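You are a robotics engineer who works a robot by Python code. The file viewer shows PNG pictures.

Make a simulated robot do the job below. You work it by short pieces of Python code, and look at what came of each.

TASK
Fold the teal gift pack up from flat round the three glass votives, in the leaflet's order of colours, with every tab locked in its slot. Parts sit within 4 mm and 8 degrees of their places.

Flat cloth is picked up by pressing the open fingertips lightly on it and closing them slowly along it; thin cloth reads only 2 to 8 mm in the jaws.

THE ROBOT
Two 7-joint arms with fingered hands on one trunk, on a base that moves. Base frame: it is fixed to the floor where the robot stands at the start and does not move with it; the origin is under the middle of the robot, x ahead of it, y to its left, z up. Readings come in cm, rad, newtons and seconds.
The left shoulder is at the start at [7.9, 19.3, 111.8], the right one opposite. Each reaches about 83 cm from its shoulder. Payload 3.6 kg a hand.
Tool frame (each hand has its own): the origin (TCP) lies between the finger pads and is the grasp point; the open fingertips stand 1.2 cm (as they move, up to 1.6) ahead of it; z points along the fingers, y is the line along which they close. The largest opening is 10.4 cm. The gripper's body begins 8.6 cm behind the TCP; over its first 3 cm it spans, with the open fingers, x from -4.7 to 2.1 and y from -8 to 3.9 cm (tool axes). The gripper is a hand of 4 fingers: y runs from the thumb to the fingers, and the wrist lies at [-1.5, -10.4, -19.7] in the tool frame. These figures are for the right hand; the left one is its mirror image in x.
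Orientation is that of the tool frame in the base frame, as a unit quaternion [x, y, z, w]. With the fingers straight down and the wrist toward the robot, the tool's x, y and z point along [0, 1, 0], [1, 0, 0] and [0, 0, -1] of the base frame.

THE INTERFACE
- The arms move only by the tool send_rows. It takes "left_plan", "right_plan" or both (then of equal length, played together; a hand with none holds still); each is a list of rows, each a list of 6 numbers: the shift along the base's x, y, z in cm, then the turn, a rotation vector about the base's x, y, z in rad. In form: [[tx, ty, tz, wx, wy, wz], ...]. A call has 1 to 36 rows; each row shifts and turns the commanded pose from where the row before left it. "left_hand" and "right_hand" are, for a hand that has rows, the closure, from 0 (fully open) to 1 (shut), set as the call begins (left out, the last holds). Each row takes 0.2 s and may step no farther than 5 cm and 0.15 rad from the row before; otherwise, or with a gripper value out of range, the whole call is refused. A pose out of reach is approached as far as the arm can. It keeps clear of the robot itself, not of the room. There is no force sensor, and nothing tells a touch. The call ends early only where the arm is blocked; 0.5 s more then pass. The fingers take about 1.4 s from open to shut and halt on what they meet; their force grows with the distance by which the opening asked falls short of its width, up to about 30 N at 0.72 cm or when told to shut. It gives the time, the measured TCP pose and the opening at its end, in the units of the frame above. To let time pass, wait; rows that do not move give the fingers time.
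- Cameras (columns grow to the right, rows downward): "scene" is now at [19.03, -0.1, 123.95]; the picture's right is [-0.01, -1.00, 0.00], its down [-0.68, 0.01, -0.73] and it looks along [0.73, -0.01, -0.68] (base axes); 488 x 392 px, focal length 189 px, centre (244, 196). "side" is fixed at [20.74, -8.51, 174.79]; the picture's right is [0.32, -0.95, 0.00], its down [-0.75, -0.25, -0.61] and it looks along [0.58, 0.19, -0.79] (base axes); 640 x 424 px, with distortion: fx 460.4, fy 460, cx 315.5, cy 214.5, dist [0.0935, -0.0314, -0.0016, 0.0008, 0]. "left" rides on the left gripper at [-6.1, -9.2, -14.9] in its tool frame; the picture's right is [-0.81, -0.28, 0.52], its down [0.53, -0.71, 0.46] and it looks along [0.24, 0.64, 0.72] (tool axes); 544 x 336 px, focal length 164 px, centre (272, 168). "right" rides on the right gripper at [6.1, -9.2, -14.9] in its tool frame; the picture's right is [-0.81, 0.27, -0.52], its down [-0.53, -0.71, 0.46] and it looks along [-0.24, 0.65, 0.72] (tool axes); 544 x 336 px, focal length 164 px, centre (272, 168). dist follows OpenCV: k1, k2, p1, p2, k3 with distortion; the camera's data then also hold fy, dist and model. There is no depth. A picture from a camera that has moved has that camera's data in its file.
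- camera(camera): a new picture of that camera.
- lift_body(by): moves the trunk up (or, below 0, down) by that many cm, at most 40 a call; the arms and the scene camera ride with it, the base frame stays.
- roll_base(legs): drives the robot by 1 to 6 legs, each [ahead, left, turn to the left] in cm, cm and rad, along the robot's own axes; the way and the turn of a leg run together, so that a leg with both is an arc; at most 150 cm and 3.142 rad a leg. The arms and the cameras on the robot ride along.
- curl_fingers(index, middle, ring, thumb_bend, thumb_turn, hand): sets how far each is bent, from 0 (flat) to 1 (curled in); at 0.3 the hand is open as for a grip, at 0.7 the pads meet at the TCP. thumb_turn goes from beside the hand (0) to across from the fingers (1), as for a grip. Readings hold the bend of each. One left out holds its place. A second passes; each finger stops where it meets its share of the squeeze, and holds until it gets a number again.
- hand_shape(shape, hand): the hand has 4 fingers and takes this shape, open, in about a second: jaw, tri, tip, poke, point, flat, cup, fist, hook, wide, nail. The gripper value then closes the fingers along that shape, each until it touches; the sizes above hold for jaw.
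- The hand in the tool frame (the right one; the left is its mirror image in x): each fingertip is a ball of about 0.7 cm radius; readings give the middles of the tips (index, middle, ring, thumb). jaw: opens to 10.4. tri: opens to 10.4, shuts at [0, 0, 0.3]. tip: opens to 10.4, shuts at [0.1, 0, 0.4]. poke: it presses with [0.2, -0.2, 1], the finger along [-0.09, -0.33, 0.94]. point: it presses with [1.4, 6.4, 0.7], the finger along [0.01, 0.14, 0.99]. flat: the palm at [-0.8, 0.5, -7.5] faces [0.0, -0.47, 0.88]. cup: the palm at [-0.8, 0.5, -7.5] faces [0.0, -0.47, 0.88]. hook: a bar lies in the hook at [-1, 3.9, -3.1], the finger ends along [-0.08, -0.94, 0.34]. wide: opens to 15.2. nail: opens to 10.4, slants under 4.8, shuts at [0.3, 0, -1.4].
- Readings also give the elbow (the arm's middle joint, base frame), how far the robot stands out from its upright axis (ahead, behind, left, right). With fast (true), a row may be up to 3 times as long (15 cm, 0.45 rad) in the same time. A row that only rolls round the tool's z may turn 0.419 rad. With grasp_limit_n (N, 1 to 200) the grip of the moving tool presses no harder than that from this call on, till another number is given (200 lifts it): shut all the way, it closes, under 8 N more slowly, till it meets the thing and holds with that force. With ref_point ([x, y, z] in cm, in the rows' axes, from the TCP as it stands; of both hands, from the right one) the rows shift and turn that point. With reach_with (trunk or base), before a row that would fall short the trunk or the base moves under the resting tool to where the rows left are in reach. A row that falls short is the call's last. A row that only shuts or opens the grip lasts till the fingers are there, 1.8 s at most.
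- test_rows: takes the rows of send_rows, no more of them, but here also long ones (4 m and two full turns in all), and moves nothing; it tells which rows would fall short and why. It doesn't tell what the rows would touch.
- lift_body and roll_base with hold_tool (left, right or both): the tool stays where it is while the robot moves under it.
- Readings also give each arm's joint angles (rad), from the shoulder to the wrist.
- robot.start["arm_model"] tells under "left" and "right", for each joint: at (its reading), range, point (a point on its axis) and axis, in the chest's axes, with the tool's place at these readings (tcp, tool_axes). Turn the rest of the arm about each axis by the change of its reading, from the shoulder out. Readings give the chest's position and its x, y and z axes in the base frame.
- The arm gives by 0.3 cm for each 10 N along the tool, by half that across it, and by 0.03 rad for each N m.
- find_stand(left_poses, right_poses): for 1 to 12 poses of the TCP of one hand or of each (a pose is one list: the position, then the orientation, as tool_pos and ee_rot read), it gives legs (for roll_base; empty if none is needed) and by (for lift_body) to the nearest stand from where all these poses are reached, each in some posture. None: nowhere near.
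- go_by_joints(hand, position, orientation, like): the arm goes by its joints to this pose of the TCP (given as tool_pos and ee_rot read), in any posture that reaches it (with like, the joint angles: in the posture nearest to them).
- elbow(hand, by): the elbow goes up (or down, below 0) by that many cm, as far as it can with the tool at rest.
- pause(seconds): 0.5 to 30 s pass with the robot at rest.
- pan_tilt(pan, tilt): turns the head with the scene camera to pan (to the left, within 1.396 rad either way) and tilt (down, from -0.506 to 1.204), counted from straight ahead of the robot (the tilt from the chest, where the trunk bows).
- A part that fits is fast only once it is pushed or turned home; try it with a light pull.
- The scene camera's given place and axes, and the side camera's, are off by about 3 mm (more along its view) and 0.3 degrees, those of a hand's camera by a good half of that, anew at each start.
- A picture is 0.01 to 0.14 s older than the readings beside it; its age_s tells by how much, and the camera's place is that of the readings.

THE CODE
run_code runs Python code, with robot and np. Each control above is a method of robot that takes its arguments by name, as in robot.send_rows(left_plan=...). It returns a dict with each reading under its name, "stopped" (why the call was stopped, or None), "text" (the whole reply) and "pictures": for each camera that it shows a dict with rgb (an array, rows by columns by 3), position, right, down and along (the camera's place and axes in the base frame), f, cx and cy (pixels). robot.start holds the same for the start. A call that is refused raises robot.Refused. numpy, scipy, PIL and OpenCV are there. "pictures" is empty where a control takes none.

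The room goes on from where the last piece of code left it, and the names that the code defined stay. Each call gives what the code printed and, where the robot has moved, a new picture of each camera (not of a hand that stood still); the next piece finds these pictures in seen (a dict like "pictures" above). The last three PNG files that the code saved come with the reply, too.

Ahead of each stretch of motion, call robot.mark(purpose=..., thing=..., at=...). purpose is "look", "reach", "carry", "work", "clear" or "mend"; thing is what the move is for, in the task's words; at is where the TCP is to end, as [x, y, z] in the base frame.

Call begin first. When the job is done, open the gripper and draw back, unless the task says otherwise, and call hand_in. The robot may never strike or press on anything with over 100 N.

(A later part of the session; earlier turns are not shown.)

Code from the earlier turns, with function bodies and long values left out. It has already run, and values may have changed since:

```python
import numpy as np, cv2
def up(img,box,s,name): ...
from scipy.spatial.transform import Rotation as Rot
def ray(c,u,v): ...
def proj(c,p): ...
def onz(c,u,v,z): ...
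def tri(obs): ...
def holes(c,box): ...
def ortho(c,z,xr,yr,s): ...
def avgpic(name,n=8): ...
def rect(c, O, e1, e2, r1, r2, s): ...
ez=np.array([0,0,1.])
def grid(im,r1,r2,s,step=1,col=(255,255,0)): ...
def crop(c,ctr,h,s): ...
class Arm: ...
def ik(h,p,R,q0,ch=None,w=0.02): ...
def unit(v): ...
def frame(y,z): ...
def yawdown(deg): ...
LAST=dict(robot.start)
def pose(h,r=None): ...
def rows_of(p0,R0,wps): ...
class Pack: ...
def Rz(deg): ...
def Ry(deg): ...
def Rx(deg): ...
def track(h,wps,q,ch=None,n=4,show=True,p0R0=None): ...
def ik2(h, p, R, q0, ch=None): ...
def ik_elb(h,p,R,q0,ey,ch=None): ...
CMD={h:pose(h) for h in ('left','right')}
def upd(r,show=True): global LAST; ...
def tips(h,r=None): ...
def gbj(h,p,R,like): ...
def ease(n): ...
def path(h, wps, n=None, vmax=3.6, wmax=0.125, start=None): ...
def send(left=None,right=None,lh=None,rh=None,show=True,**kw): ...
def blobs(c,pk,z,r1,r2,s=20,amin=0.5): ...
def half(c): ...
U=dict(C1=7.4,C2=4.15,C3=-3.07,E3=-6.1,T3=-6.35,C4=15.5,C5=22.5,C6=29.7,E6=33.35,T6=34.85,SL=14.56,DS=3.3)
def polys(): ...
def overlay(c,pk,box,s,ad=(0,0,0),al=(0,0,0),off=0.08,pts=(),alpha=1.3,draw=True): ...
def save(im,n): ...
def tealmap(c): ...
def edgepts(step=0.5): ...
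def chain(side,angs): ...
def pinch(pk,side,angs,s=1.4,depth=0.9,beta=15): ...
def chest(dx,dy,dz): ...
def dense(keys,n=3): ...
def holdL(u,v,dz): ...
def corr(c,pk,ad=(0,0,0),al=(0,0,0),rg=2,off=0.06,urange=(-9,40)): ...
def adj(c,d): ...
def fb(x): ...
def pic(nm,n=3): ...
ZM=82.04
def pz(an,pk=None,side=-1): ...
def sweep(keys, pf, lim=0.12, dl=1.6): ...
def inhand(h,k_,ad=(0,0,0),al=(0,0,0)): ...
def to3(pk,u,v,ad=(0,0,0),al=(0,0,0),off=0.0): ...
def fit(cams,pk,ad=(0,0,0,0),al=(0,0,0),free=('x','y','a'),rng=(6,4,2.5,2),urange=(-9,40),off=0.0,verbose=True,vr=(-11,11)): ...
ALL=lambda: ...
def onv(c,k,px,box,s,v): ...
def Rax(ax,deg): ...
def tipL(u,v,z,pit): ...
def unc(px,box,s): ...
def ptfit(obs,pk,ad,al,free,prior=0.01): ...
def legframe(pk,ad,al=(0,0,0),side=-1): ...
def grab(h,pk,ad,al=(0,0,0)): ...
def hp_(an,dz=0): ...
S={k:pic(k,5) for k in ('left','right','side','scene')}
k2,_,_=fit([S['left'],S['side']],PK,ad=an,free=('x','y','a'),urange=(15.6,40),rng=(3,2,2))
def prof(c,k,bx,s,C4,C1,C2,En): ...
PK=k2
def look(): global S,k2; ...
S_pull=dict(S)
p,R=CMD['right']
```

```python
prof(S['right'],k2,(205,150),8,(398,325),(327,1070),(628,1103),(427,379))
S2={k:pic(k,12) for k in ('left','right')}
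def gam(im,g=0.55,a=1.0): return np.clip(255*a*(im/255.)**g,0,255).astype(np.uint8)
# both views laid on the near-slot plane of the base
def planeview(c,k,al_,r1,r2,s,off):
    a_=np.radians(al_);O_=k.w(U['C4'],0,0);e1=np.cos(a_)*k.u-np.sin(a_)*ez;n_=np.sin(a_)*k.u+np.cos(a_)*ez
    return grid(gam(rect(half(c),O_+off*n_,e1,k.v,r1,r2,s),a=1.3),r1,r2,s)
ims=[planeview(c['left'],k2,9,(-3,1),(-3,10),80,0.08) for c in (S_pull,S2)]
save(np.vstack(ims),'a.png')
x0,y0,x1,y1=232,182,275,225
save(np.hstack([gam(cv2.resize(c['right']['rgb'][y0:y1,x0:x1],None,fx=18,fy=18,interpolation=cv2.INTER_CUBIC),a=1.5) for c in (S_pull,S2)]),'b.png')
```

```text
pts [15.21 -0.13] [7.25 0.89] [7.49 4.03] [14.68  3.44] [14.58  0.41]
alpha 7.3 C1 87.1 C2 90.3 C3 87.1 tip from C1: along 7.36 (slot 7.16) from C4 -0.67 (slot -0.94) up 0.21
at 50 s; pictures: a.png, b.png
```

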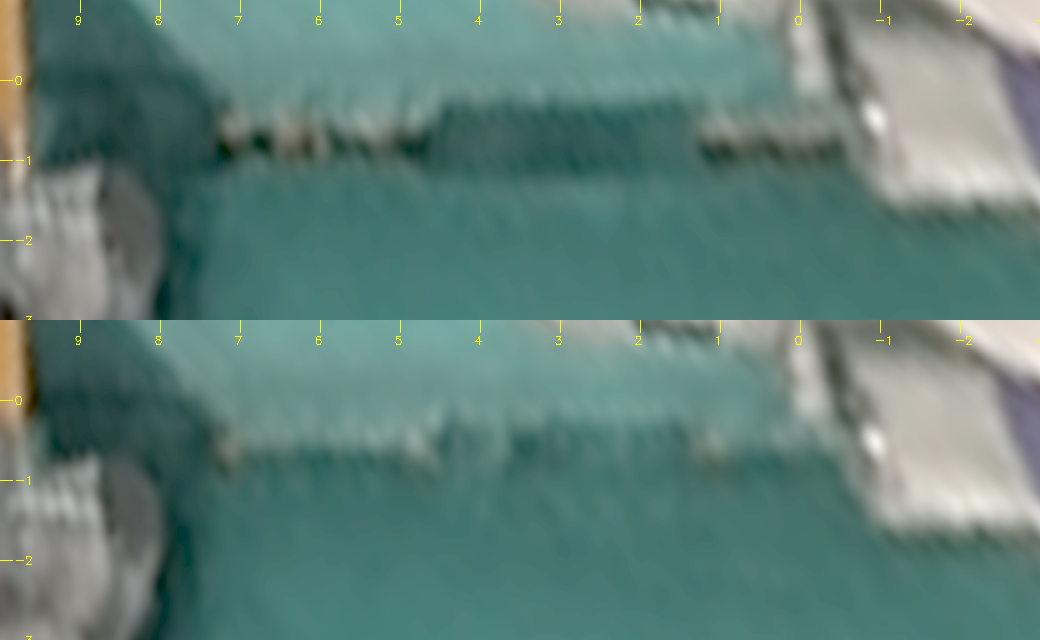

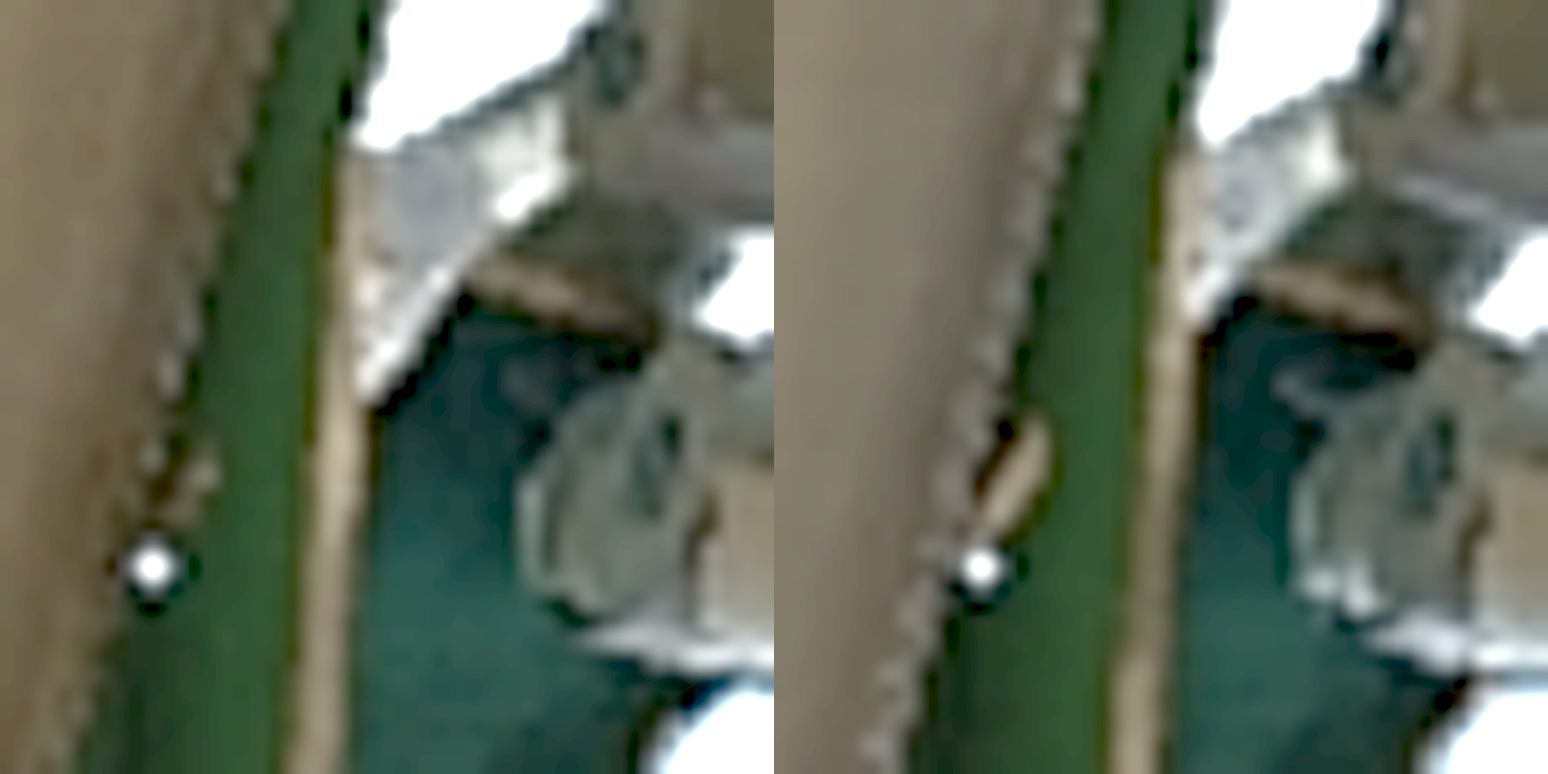

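```python
p,R=CMD['right']
r=send(right=path('right',[(p-0.25*PK.u,R)],n=2))
look()
S3={k:pic(k,10) for k in ('left','right')}
save(np.vstack([planeview(c['left'],k2,8,(-3,1),(-3,10),80,0.08) for c in (S2,S3)]),'a.png')
```

```text
left [54.53  9.53 80.24] err [ 0.11 -0.27  0.85] [-0.042 -0.006 -0.003] w 9.6 q [1.293, 0.482, -0.801, 1.236, 1.457, -1.319, -1.15]
right [45.16 -3.59 84.34] err [ 0.1  -0.03  0.04] [ 0.003  0.002 -0.003] w 0.02 q [0.127, 0.225, -0.363, 2.056, 1.094, -0.22, -2.379]
{'x': 52.82, 'y': -18.99, 'a': 85.25} n [134, 100] med 0.27
[[0.77, 0.1, 0.34], [-1.04, 0.43, 0.39], [-2.49, -0.39, -6.5], [-0.17, -0.78, 0.19]]
at 51 s; pictures: scene, side, b.png, a.png
```

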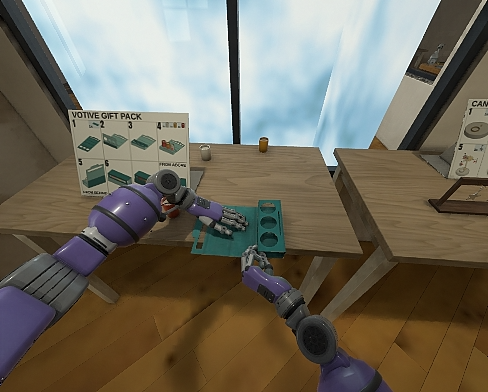

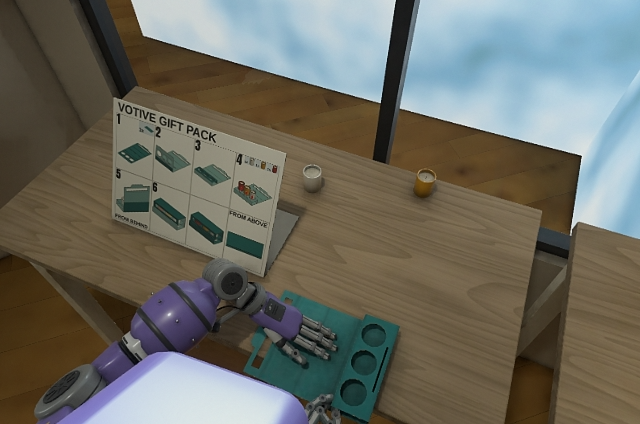

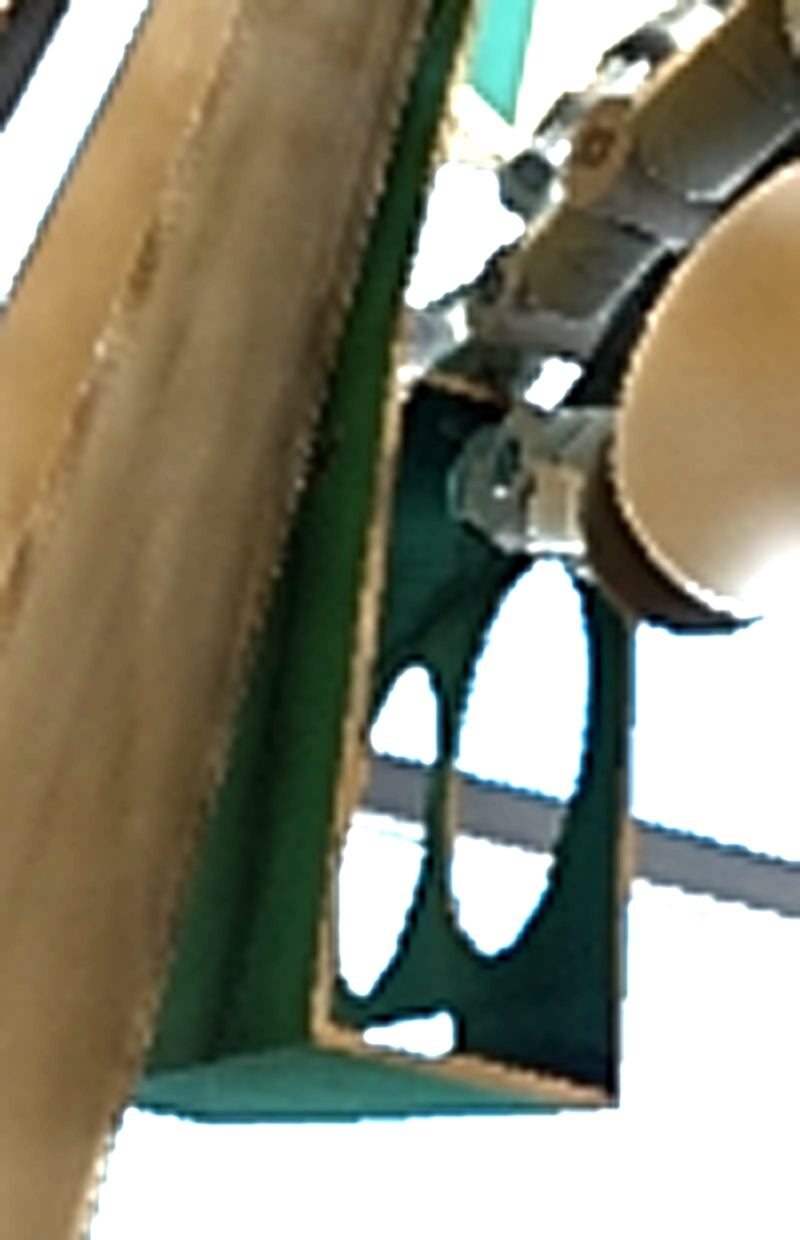

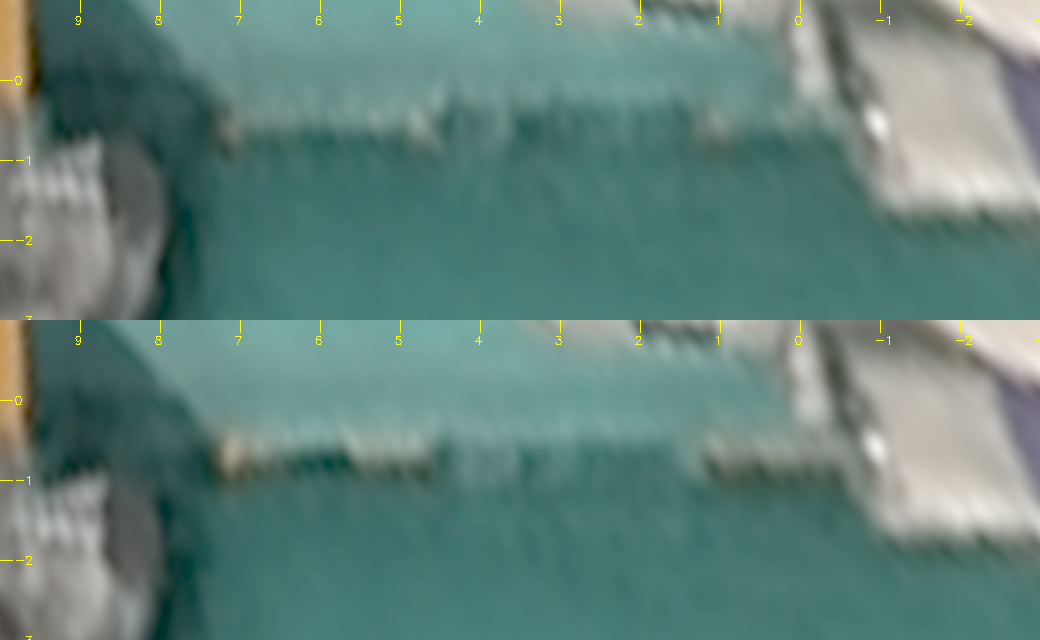

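```python
prof(S['right'],k2,(205,150),8,(403,308),(318,1033),(612,1100),(425,378))
p,R=CMD['right']
robot.mark(purpose='work',thing='three deck tabs into their slots',at=(p+[0,0,-0.6]).tolist())
r=send(right=path('right',[(p+[0,0,-0.6],R)],n=4))
look()
S4={k:pic(k,10) for k in ('left','right')}
save(np.vstack([planeview(c['left'],k2,7,(-3,1),(-3,10),80,0.08) for c in (S3,S4)]),'a.png')
```

```text
pts [15.31 -0.04] [7.31 0.79] [7.27 3.93] [14.48  3.49] [14.41  0.46]
alpha 6.0 C1 83.4 C2 94.2 C3 87.8 tip from C1: along 7.12 (slot 7.16) from C4 -0.93 (slot -0.94) up 0.15
left [54.5   9.59 80.24] err [ 0.08 -0.21  0.85] [-0.046 -0.008 -0.001] w 9.6 q [1.29, 0.483, -0.799, 1.237, 1.459, -1.316, -1.152]
right [45.04 -3.71 84.02] err [-0.02 -0.15  0.32] [ 0.003 -0.004 -0.004] w 0.02 q [0.138, 0.255, -0.387, 2.042, 1.122, -0.178, -2.391]
{'x': 52.82, 'y': -19.07, 'a': 85.18} n [126, 104] med 0.36
[[0.77, 0.1, 0.34], [-1.04, 0.43, 0.39], [-2.49, -0.39, -6.5], [-0.17, -0.78, 0.19]]
at 52 s; pictures: scene, right, side, b.png, a.png
```

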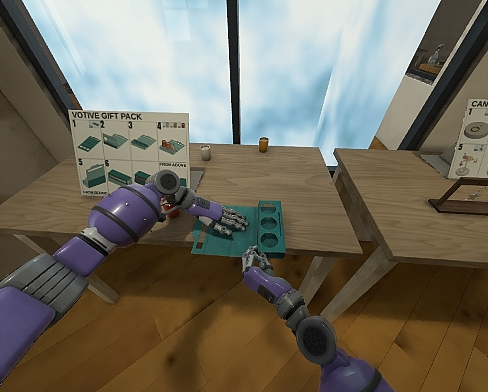

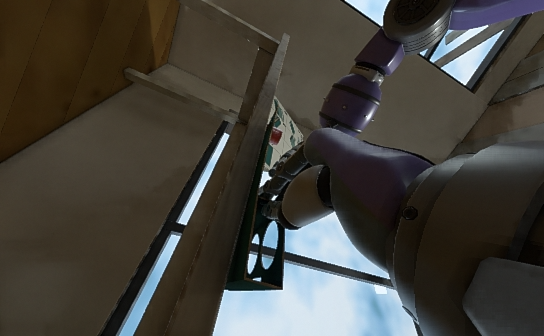

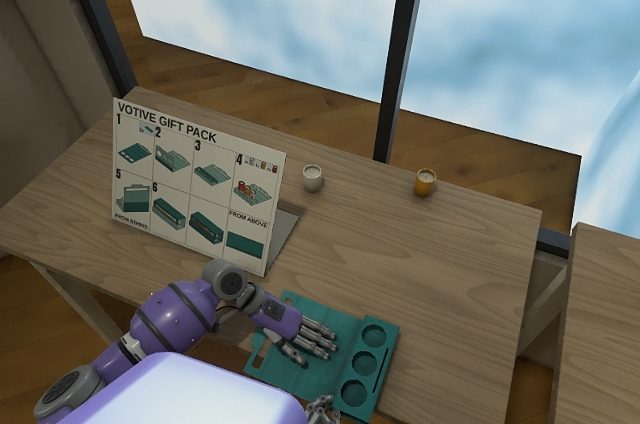

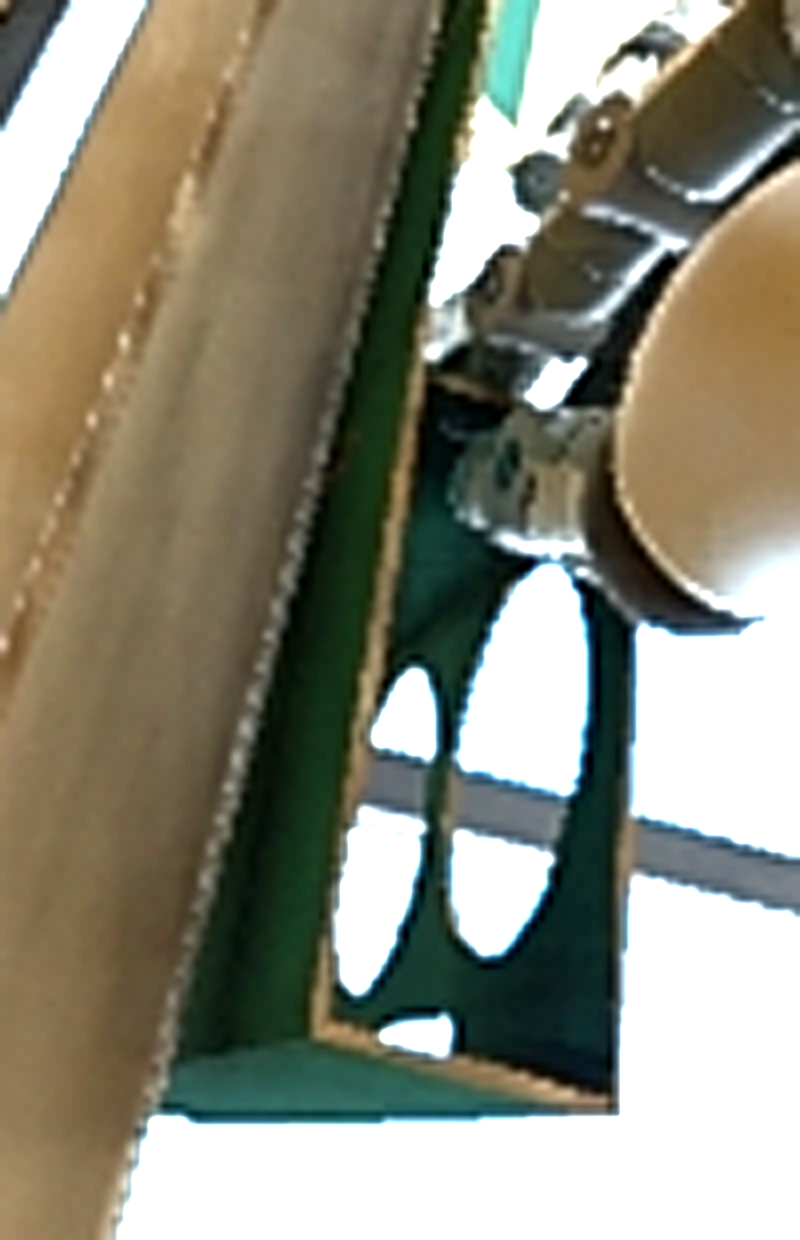

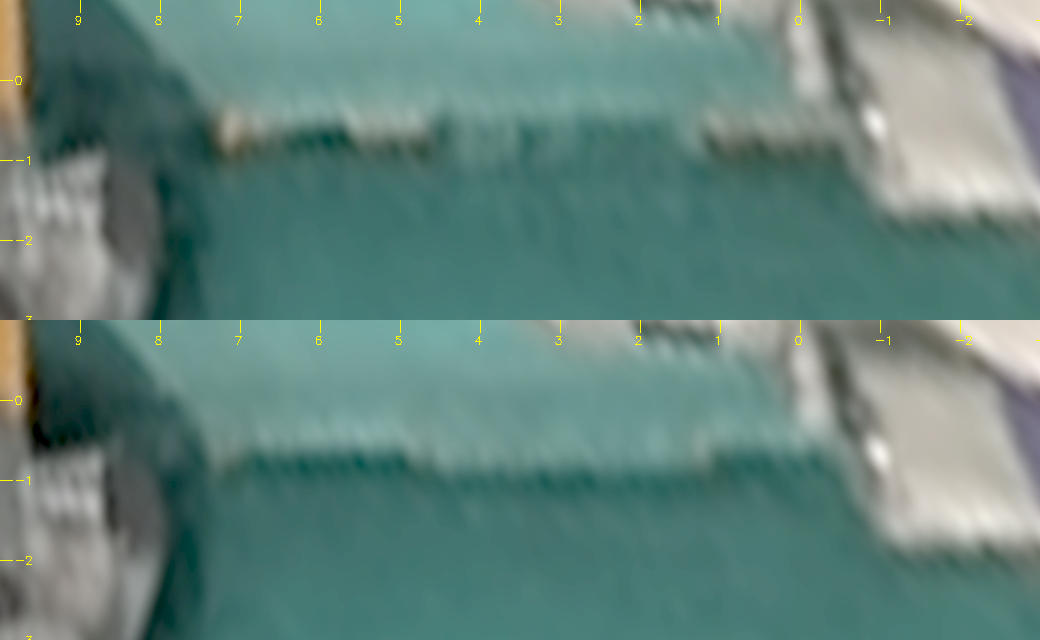

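```python
prof(S['right'],k2,(205,150),8,(427,310),(318,1030),(612,1105),(428,378))
p,R=CMD['right']
robot.mark(purpose='clear',thing='end flap of the gift pack',at=(p+2.5*PK.v).tolist())
r=send(right=[(p+[0,0,0.12],R),(p+[0,0,0.25],R),(p+[0,0,0.3],R)],rh=0.82)
look()
S5={k:pic(k,10) for k in ('left','right')}
save(np.vstack([planeview(c['left'],k2,5,(-3,1),(-3,10),80,0.08) for c in (S4,S5)]),'a.png')
```

```text
pts [15.25 -0.13] [7.22 0.38] [7.13 3.52] [14.34  3.11] [14.28  0.08]
alpha 3.7 C1 84.6 C2 95.0 C3 87.9 tip from C1: along 7.07 (slot 7.16) from C4 -0.97 (slot -0.94) up -0.10
left [54.52  9.57 80.2 ] err [ 0.1  -0.23  0.81] [-0.046 -0.008  0.001] w 9.6 q [1.29, 0.482, -0.799, 1.237, 1.459, -1.316, -1.15]
right [45.15 -3.54 83.94] err [ 0.09  0.02 -0.06] [-0.001  0.002 -0.001] w 1.77 q [0.134, 0.241, -0.375, 2.044, 1.107, -0.199, -2.382]
{'x': 52.81, 'y': -19.07, 'a': 85.16} n [127, 99] med 0.39
[[0.93, 1.43, 0.41], [-1.06, 1.33, 0.43], [-2.52, -0.54, -6.11], [-0.07, -1.81, 0.19]]
at 53 s; pictures: scene, right, side, b.png, a.png
```

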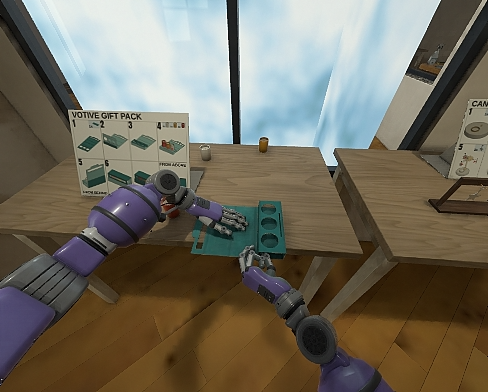

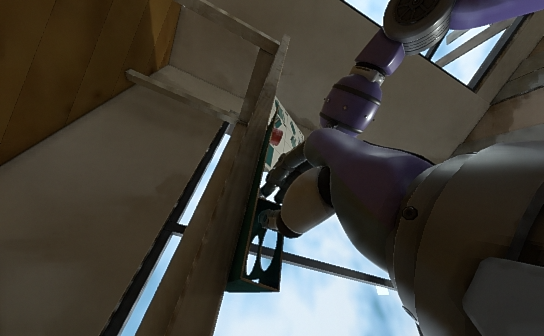

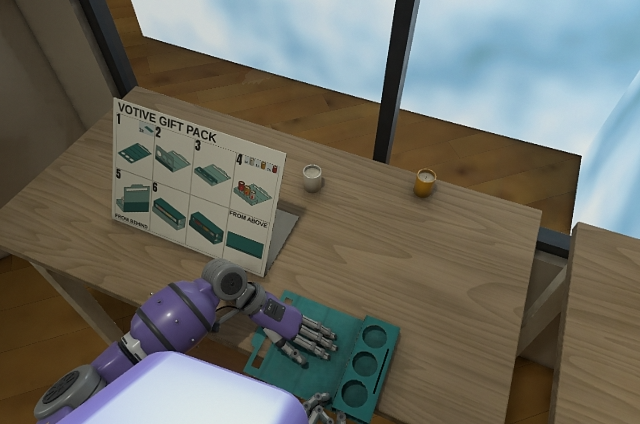

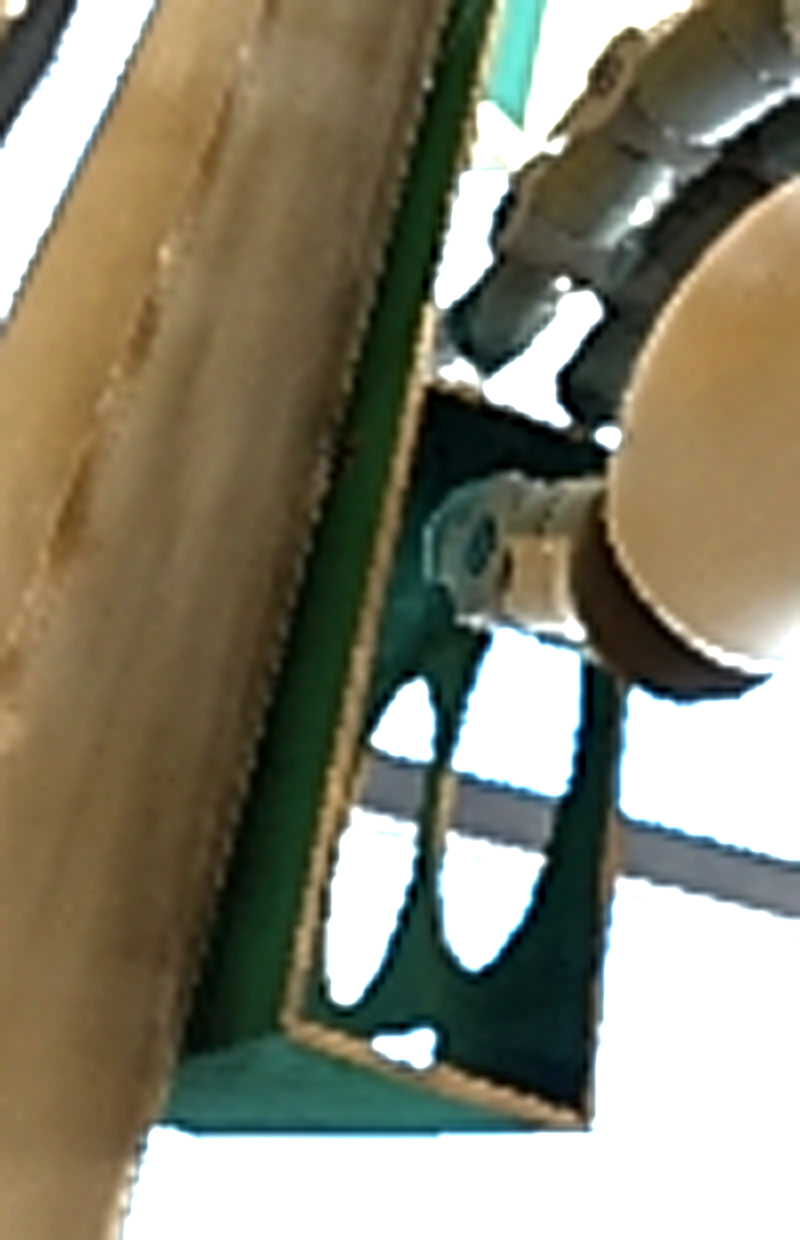

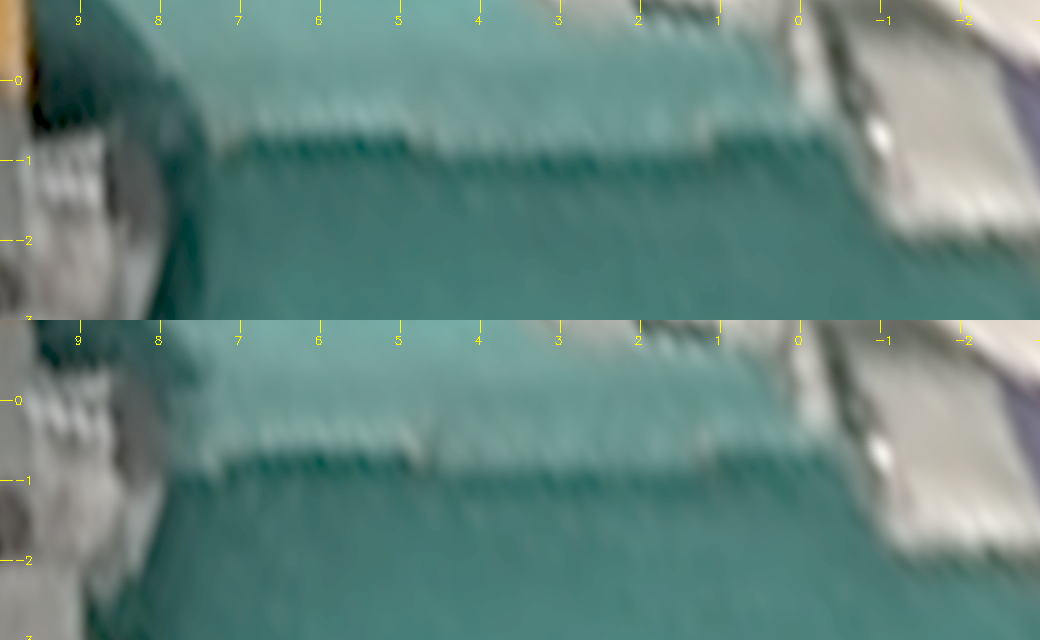

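```python
prof(S['right'],k2,(205,150),8,(430,310),(291,1020),(584,1121),(428,384))
S['scene']=pic('scene')
k3,ad,al=fit([S['left'],S['side'],S['scene']],k2,ad=(82,98,84,1),free=('x','y','a','d1','d2'),rng=(3,2,2,1.5),off=-0.08)
save(overlay(S['side'],k3,(230,280,430,424),6,ad=ad,off=-0.08,alpha=1.6),'a.png')
save(overlay(S['left'],k3,(175,30,330,170),8,ad=ad,off=-0.08,alpha=1.6),'b.png')
```

```text
pts [15.25 -0.13] [7.27 0.08] [6.97 3.18] [14.19  3.09] [14.18  0.06]
alpha 1.5 C1 83.1 C2 96.2 C3 89.4 tip from C1: along 6.92 (slot 7.16) from C4 -1.07 (slot -0.94) up -0.09
{'x': 52.8, 'y': -19.08, 'a': 85.16, 'd1': 85.12, 'd2': 95.72} n [156, 106, 143] med 0.25
at 53 s; pictures: a.png, b.png
```

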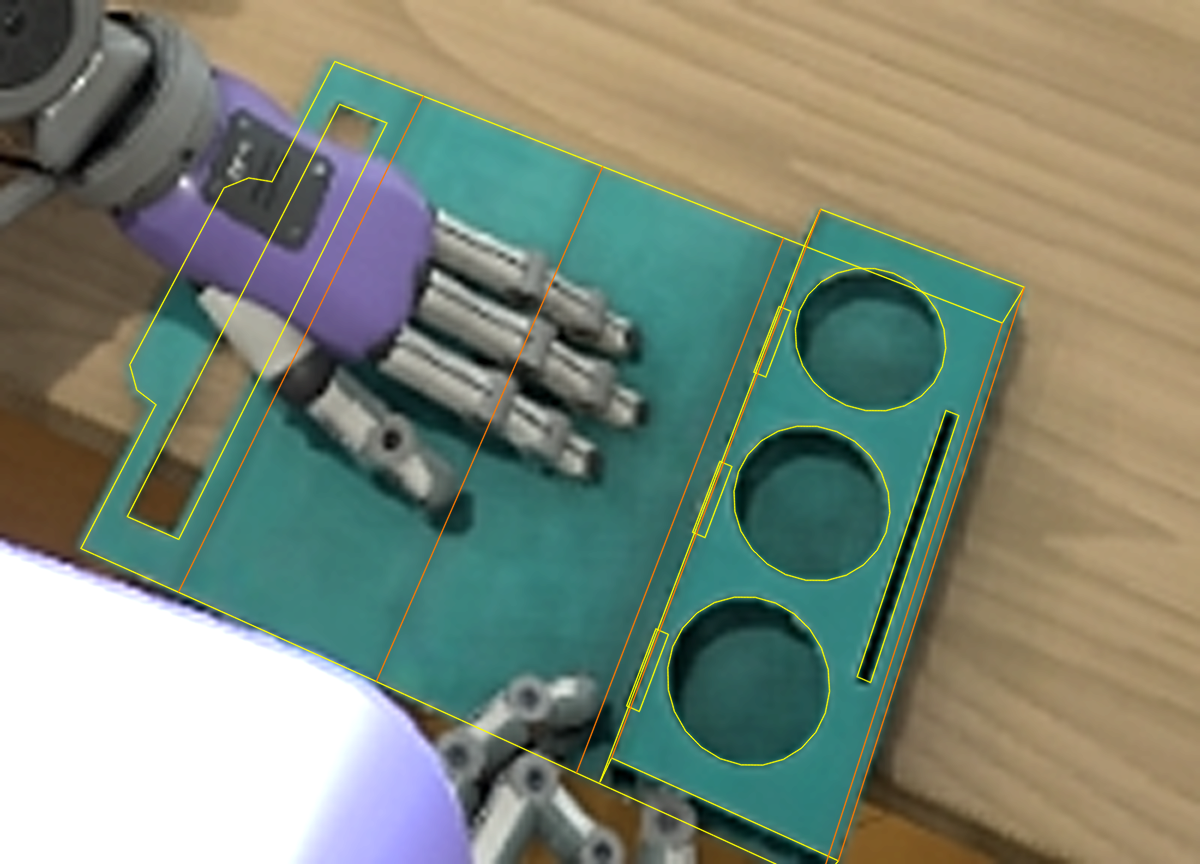

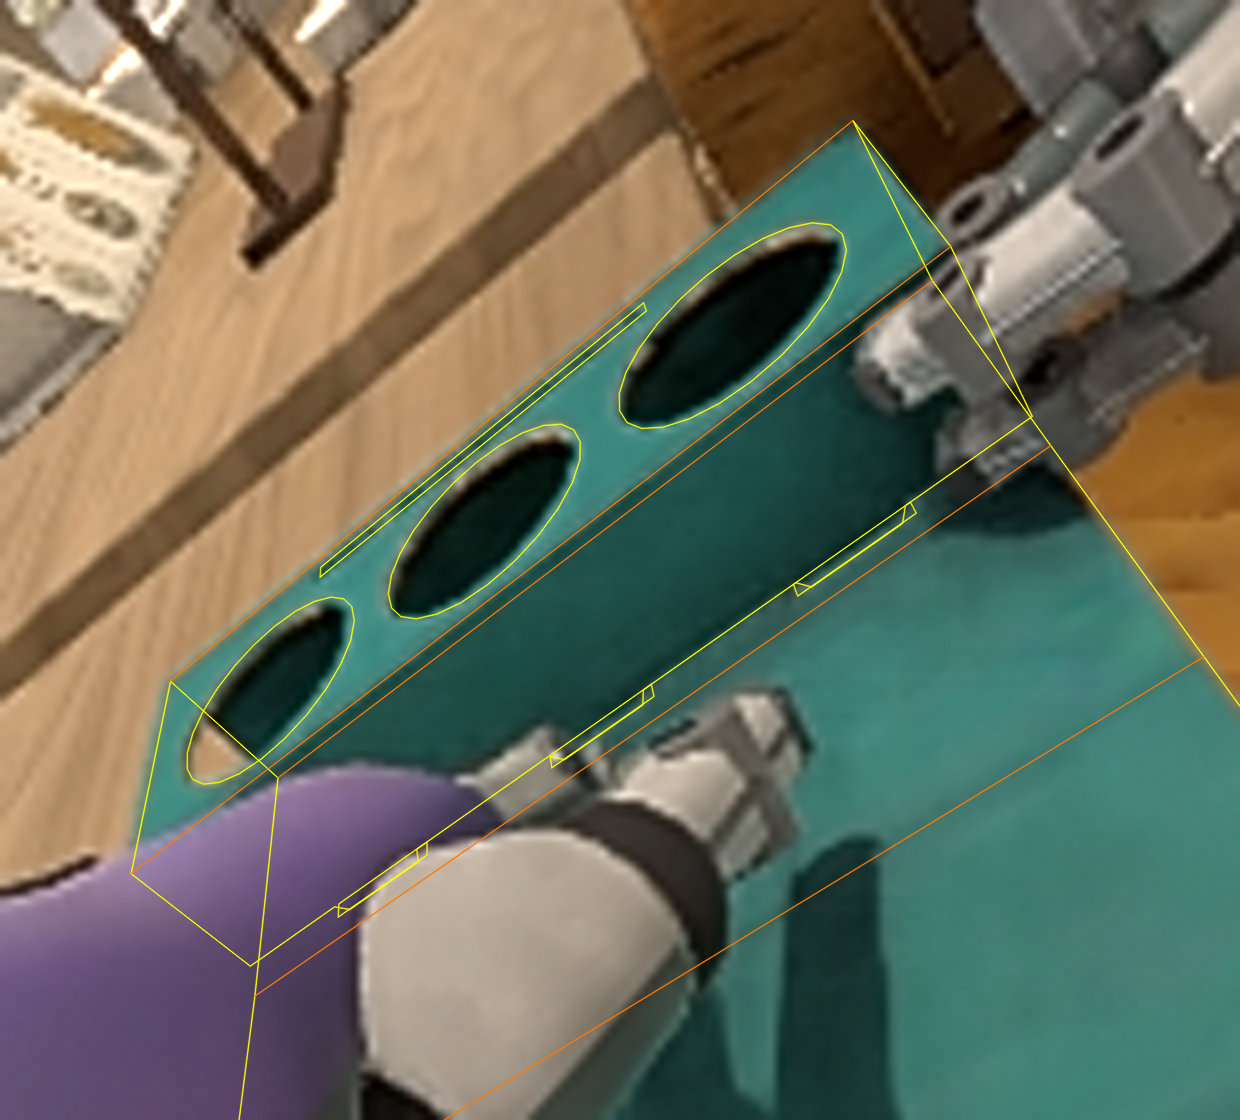

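```python
PK=k3
p,R=CMD['right']
tg=p+1.25*PK.u+[0,0,0.12]
robot.mark(purpose='work',thing='deck of the gift pack',at=tg.tolist())
r=send(right=path('right',[(tg,R)],n=5))
an=(90,90,90,2)
look()
print([PK.loc(t).round(2) for t in tips('right')])
k3,ad,al=fit([S['left'],S['side']],k2,ad=(90,90,90,2),free=('x','y','a','d1','d2','d0'),rng=(3,2,2,1.5),off=-0.08)
```

```text
left [54.53  9.58 80.21] err [ 0.11 -0.22  0.82] [-0.042 -0.008 -0.001] w 9.6 q [1.29, 0.483, -0.799, 1.237, 1.459, -1.316, -1.15]
right [45.15 -2.52 84.1 ] err [-0.01 -0.21 -0.02] [-0.001  0.002 -0.001] w 1.97 q [0.131, 0.185, -0.374, 2.04, 1.052, -0.227, -2.375]
{'x': 52.71, 'y': -19.0, 'a': 84.83} n [125, 102] med 0.41
[[0.9, 1.64, 0.43], [-0.94, 1.66, 0.37], [-2.53, -0.73, -5.55], [-0.07, -2.03, 0.27]]
[array([17.62,  8.79,  1.34]), array([17.4 ,  8.56,  3.16]), array([14.49, 14.06,  5.29]), array([13.85,  8.67,  1.8 ])]
{'x': 52.73, 'y': -19.03, 'a': 84.87, 'd1': 90.54, 'd2': 87.87, 'd0': 2.42} n [144, 105] med 0.25
at 55 s; pictures: scene, right, side, b.png, a.png
```

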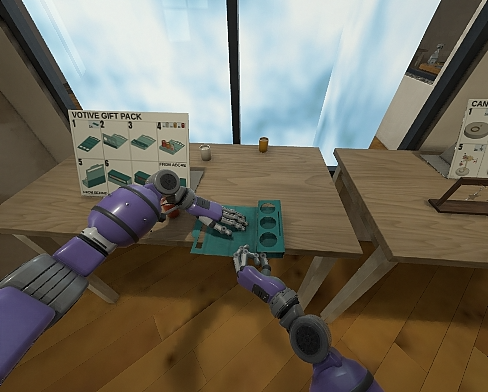

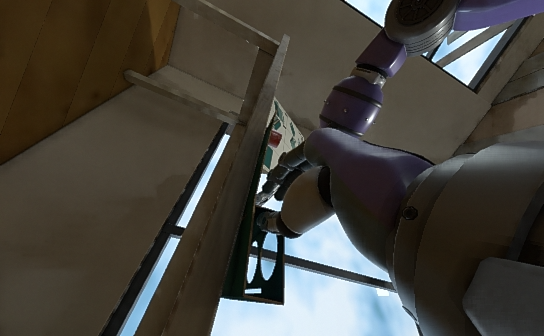

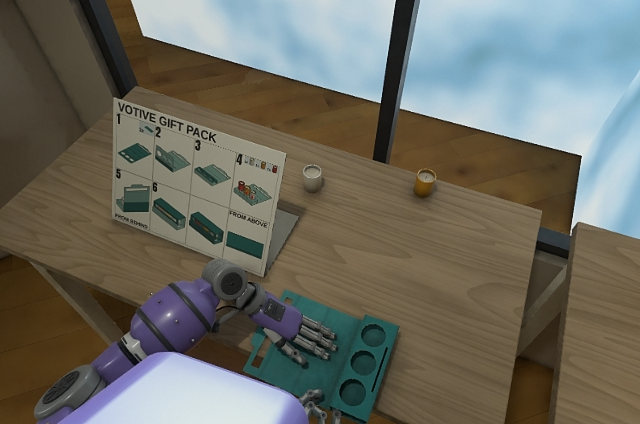

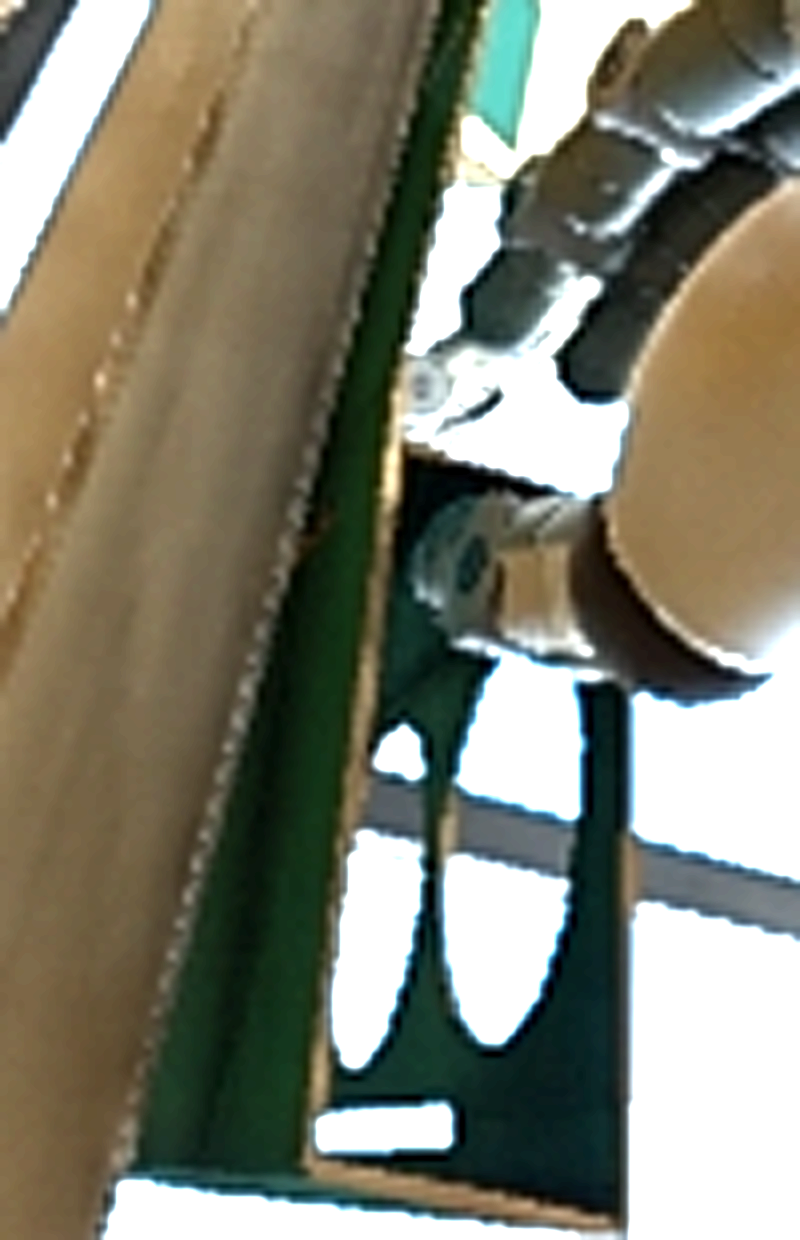

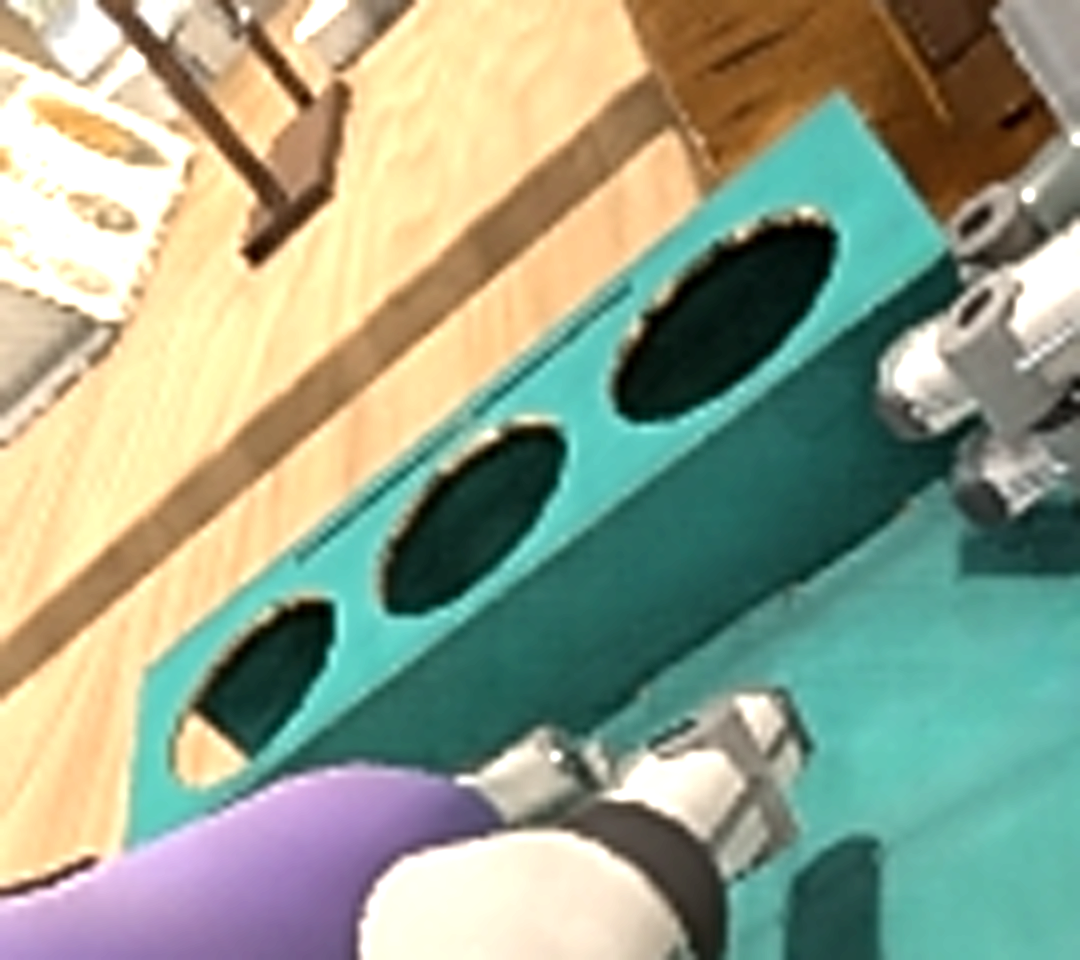

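```python
prof(S['right'],k2,(205,150),8,(402,365),(312,1166),(620,1226),(407,444))
S6={k:pic(k,10) for k in ('left',)}
save(np.vstack([planeview(c['left'],k2,4,(-3,1),(-3,10),80,0.08) for c in (S5,S6)]),'a.png')
```

```text
pts [15.56 -0.13] [7.42 0.76] [7.43 3.87] [14.61  3.19] [14.51  0.17]
alpha 6.2 C1 83.8 C2 95.3 C3 86.5 tip from C1: along 7.13 (slot 7.16) from C4 -1.05 (slot -0.94) up -0.07
at 55 s; pictures: a.png
```

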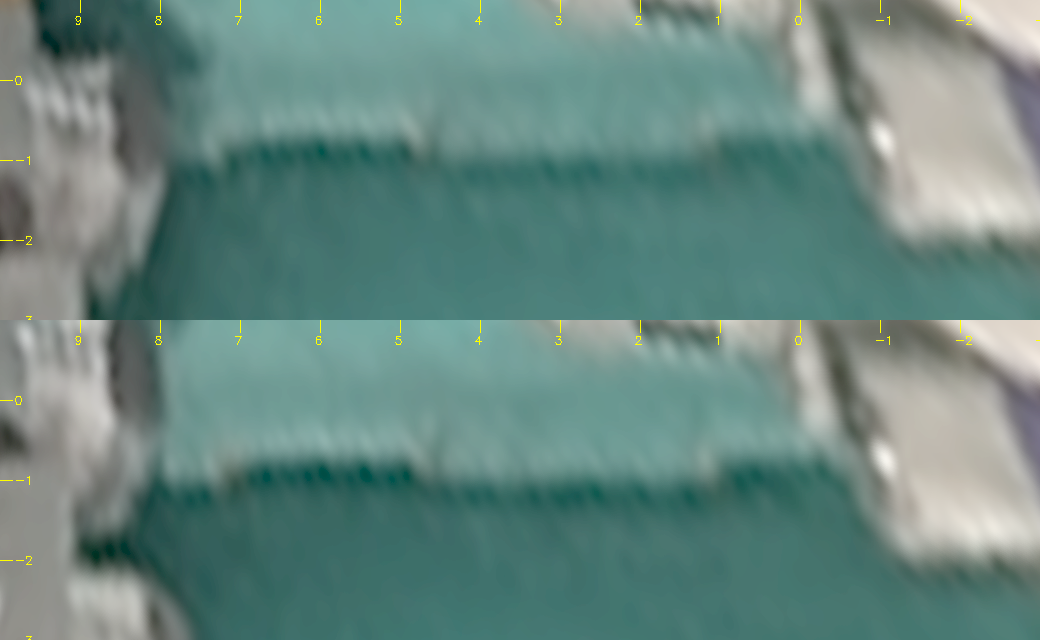

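```python
PK=Pack(np.r_[k3.O[:2],ZM],k3.ang)
p,R=CMD['right']
RD=yawdown(70)
top=PK.w(8.35,-3,0);top[2]=86.05
out=p-0.9*PK.u+2.8*PK.v
mid=np.array([43.5,-7.5,89.5]);Rmid=Rot.from_rotvec(0.35*Rot.from_matrix(RD@R.T).as_rotvec()).as_matrix()@R
w1=path('right',[(p-0.9*PK.u+0.5*PK.v,R),(out,R),(out+[-0.3,-1,2.5],R)],vmax=1.5)[:-1]
w2=path('right',[(mid,Rmid),(top+[-3,0,5],RD),(top+[0,0,2.2],RD)],start=w1[-1])
w=w1+w2
print(len(w1),len(w2),robot.test_rows(right_plan=rows_of(*CMD['right'],w))['text'])
track('right',w[::3],np.array(LAST['right_joint angles']));
```

```text
5 16 every row is in reach
right fingertips at the last pose, as now bent (base frame): [[56.2, -9.1, 87.9], [57.9, -9.8, 87.9], [58.6, -12.5, 93.9], [55.9, -12.9, 88.0]]
   [44.8 -3.  84.1] [ 0.12  0.22 -0.38  2.05  1.08 -0.2  -2.38] 0.0 elbow [ -1. -25.  88.]
   [42.1 -3.2 84.7] [ 0.04  0.25 -0.38  2.13  1.07 -0.18 -2.39] 0.0 elbow [ -4. -26.  89.]
   [42.2 -5.1 87.4] [-0.01  0.01 -0.18  2.31  0.79 -0.62 -2.1 ] 0.0 elbow [ -5. -19.  89.]
   [43.4 -7.4 89.4] [ 0.2  -0.12 -0.04  2.44  0.55 -1.2  -1.66] 0.0 elbow [  1. -15.  87.]
   [45.6 -9.1 90.3] [ 0.52 -0.13  0.04  2.36  0.5  -1.65 -1.35] 0.0 elbow [ 11. -15.  87.]
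   [ 49.1 -10.4  90.9] [ 0.84 -0.12  0.11  2.08  0.51 -1.94 -1.14] 0.0 elbow [ 21. -16.  90.]
   [ 53.7 -11.   91. ] [ 1.12 -0.04  0.11  1.64  0.58 -2.01 -0.97] 0.0 elbow [ 28. -18.  94.]
at 55 s; pictures: scene, side
```

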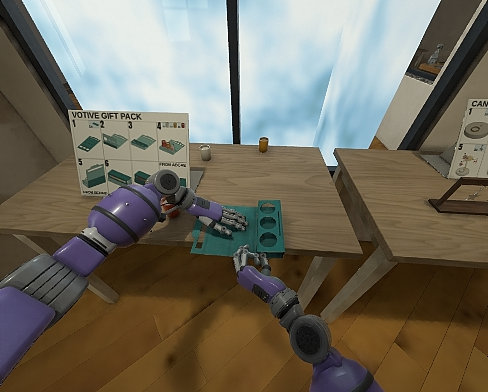

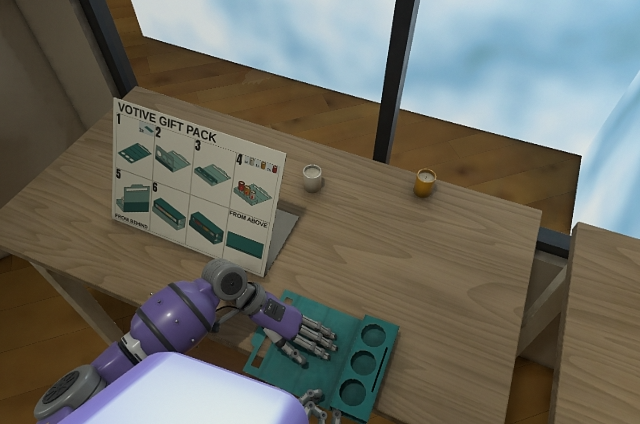

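```python
robot.mark(purpose='clear',thing='end flap of the gift pack',at=w1[-1][0].tolist())
r=send(right=w1,show=False)
robot.mark(purpose='reach',thing='deck of the gift pack',at=top.tolist())
r=send(right=w2,rh=1.0)
S={k:pic(k,4) for k in ('left','right','side','scene')}
k3,ad,al=fit([S['right'],S['side'],S['left']],PK,ad=(84,95,87,2),free=('x','y','a','d1','d2','d0'),rng=(3,2,2,1.5),off=-0.08)
save(overlay(S['right'],k3,(120,120,400,336),5,ad=ad,off=-0.08,alpha=1.6,pts=tips('right')),'a.png')
print(LAST['right_fingertips'])
```

```text
left [54.51  9.58 80.28] err [ 0.09 -0.22  0.89] [-0.042 -0.008 -0.001] w 9.6 q [1.29, 0.483, -0.799, 1.237, 1.459, -1.318, -1.15]
right [ 56.44 -10.98  88.25] err [-0.02  0.    0.  ] [ 0.002 -0.     0.001] w 0.01 q [1.173, 0.246, -0.236, 1.457, 0.925, -1.677, -0.824]
{'x': 52.5, 'y': -19.0, 'a': 84.44, 'd1': 80.86, 'd2': 98.71, 'd0': 1.5} n [67, 94, 128] med 0.26
[[0.81, 0.52, 0.38], [-0.89, 0.33, 0.26], [-2.54, -0.37, -6.64], [-0.07, 0.12, 0.14]]
at 60 s; pictures: scene, right, side, a.png
```

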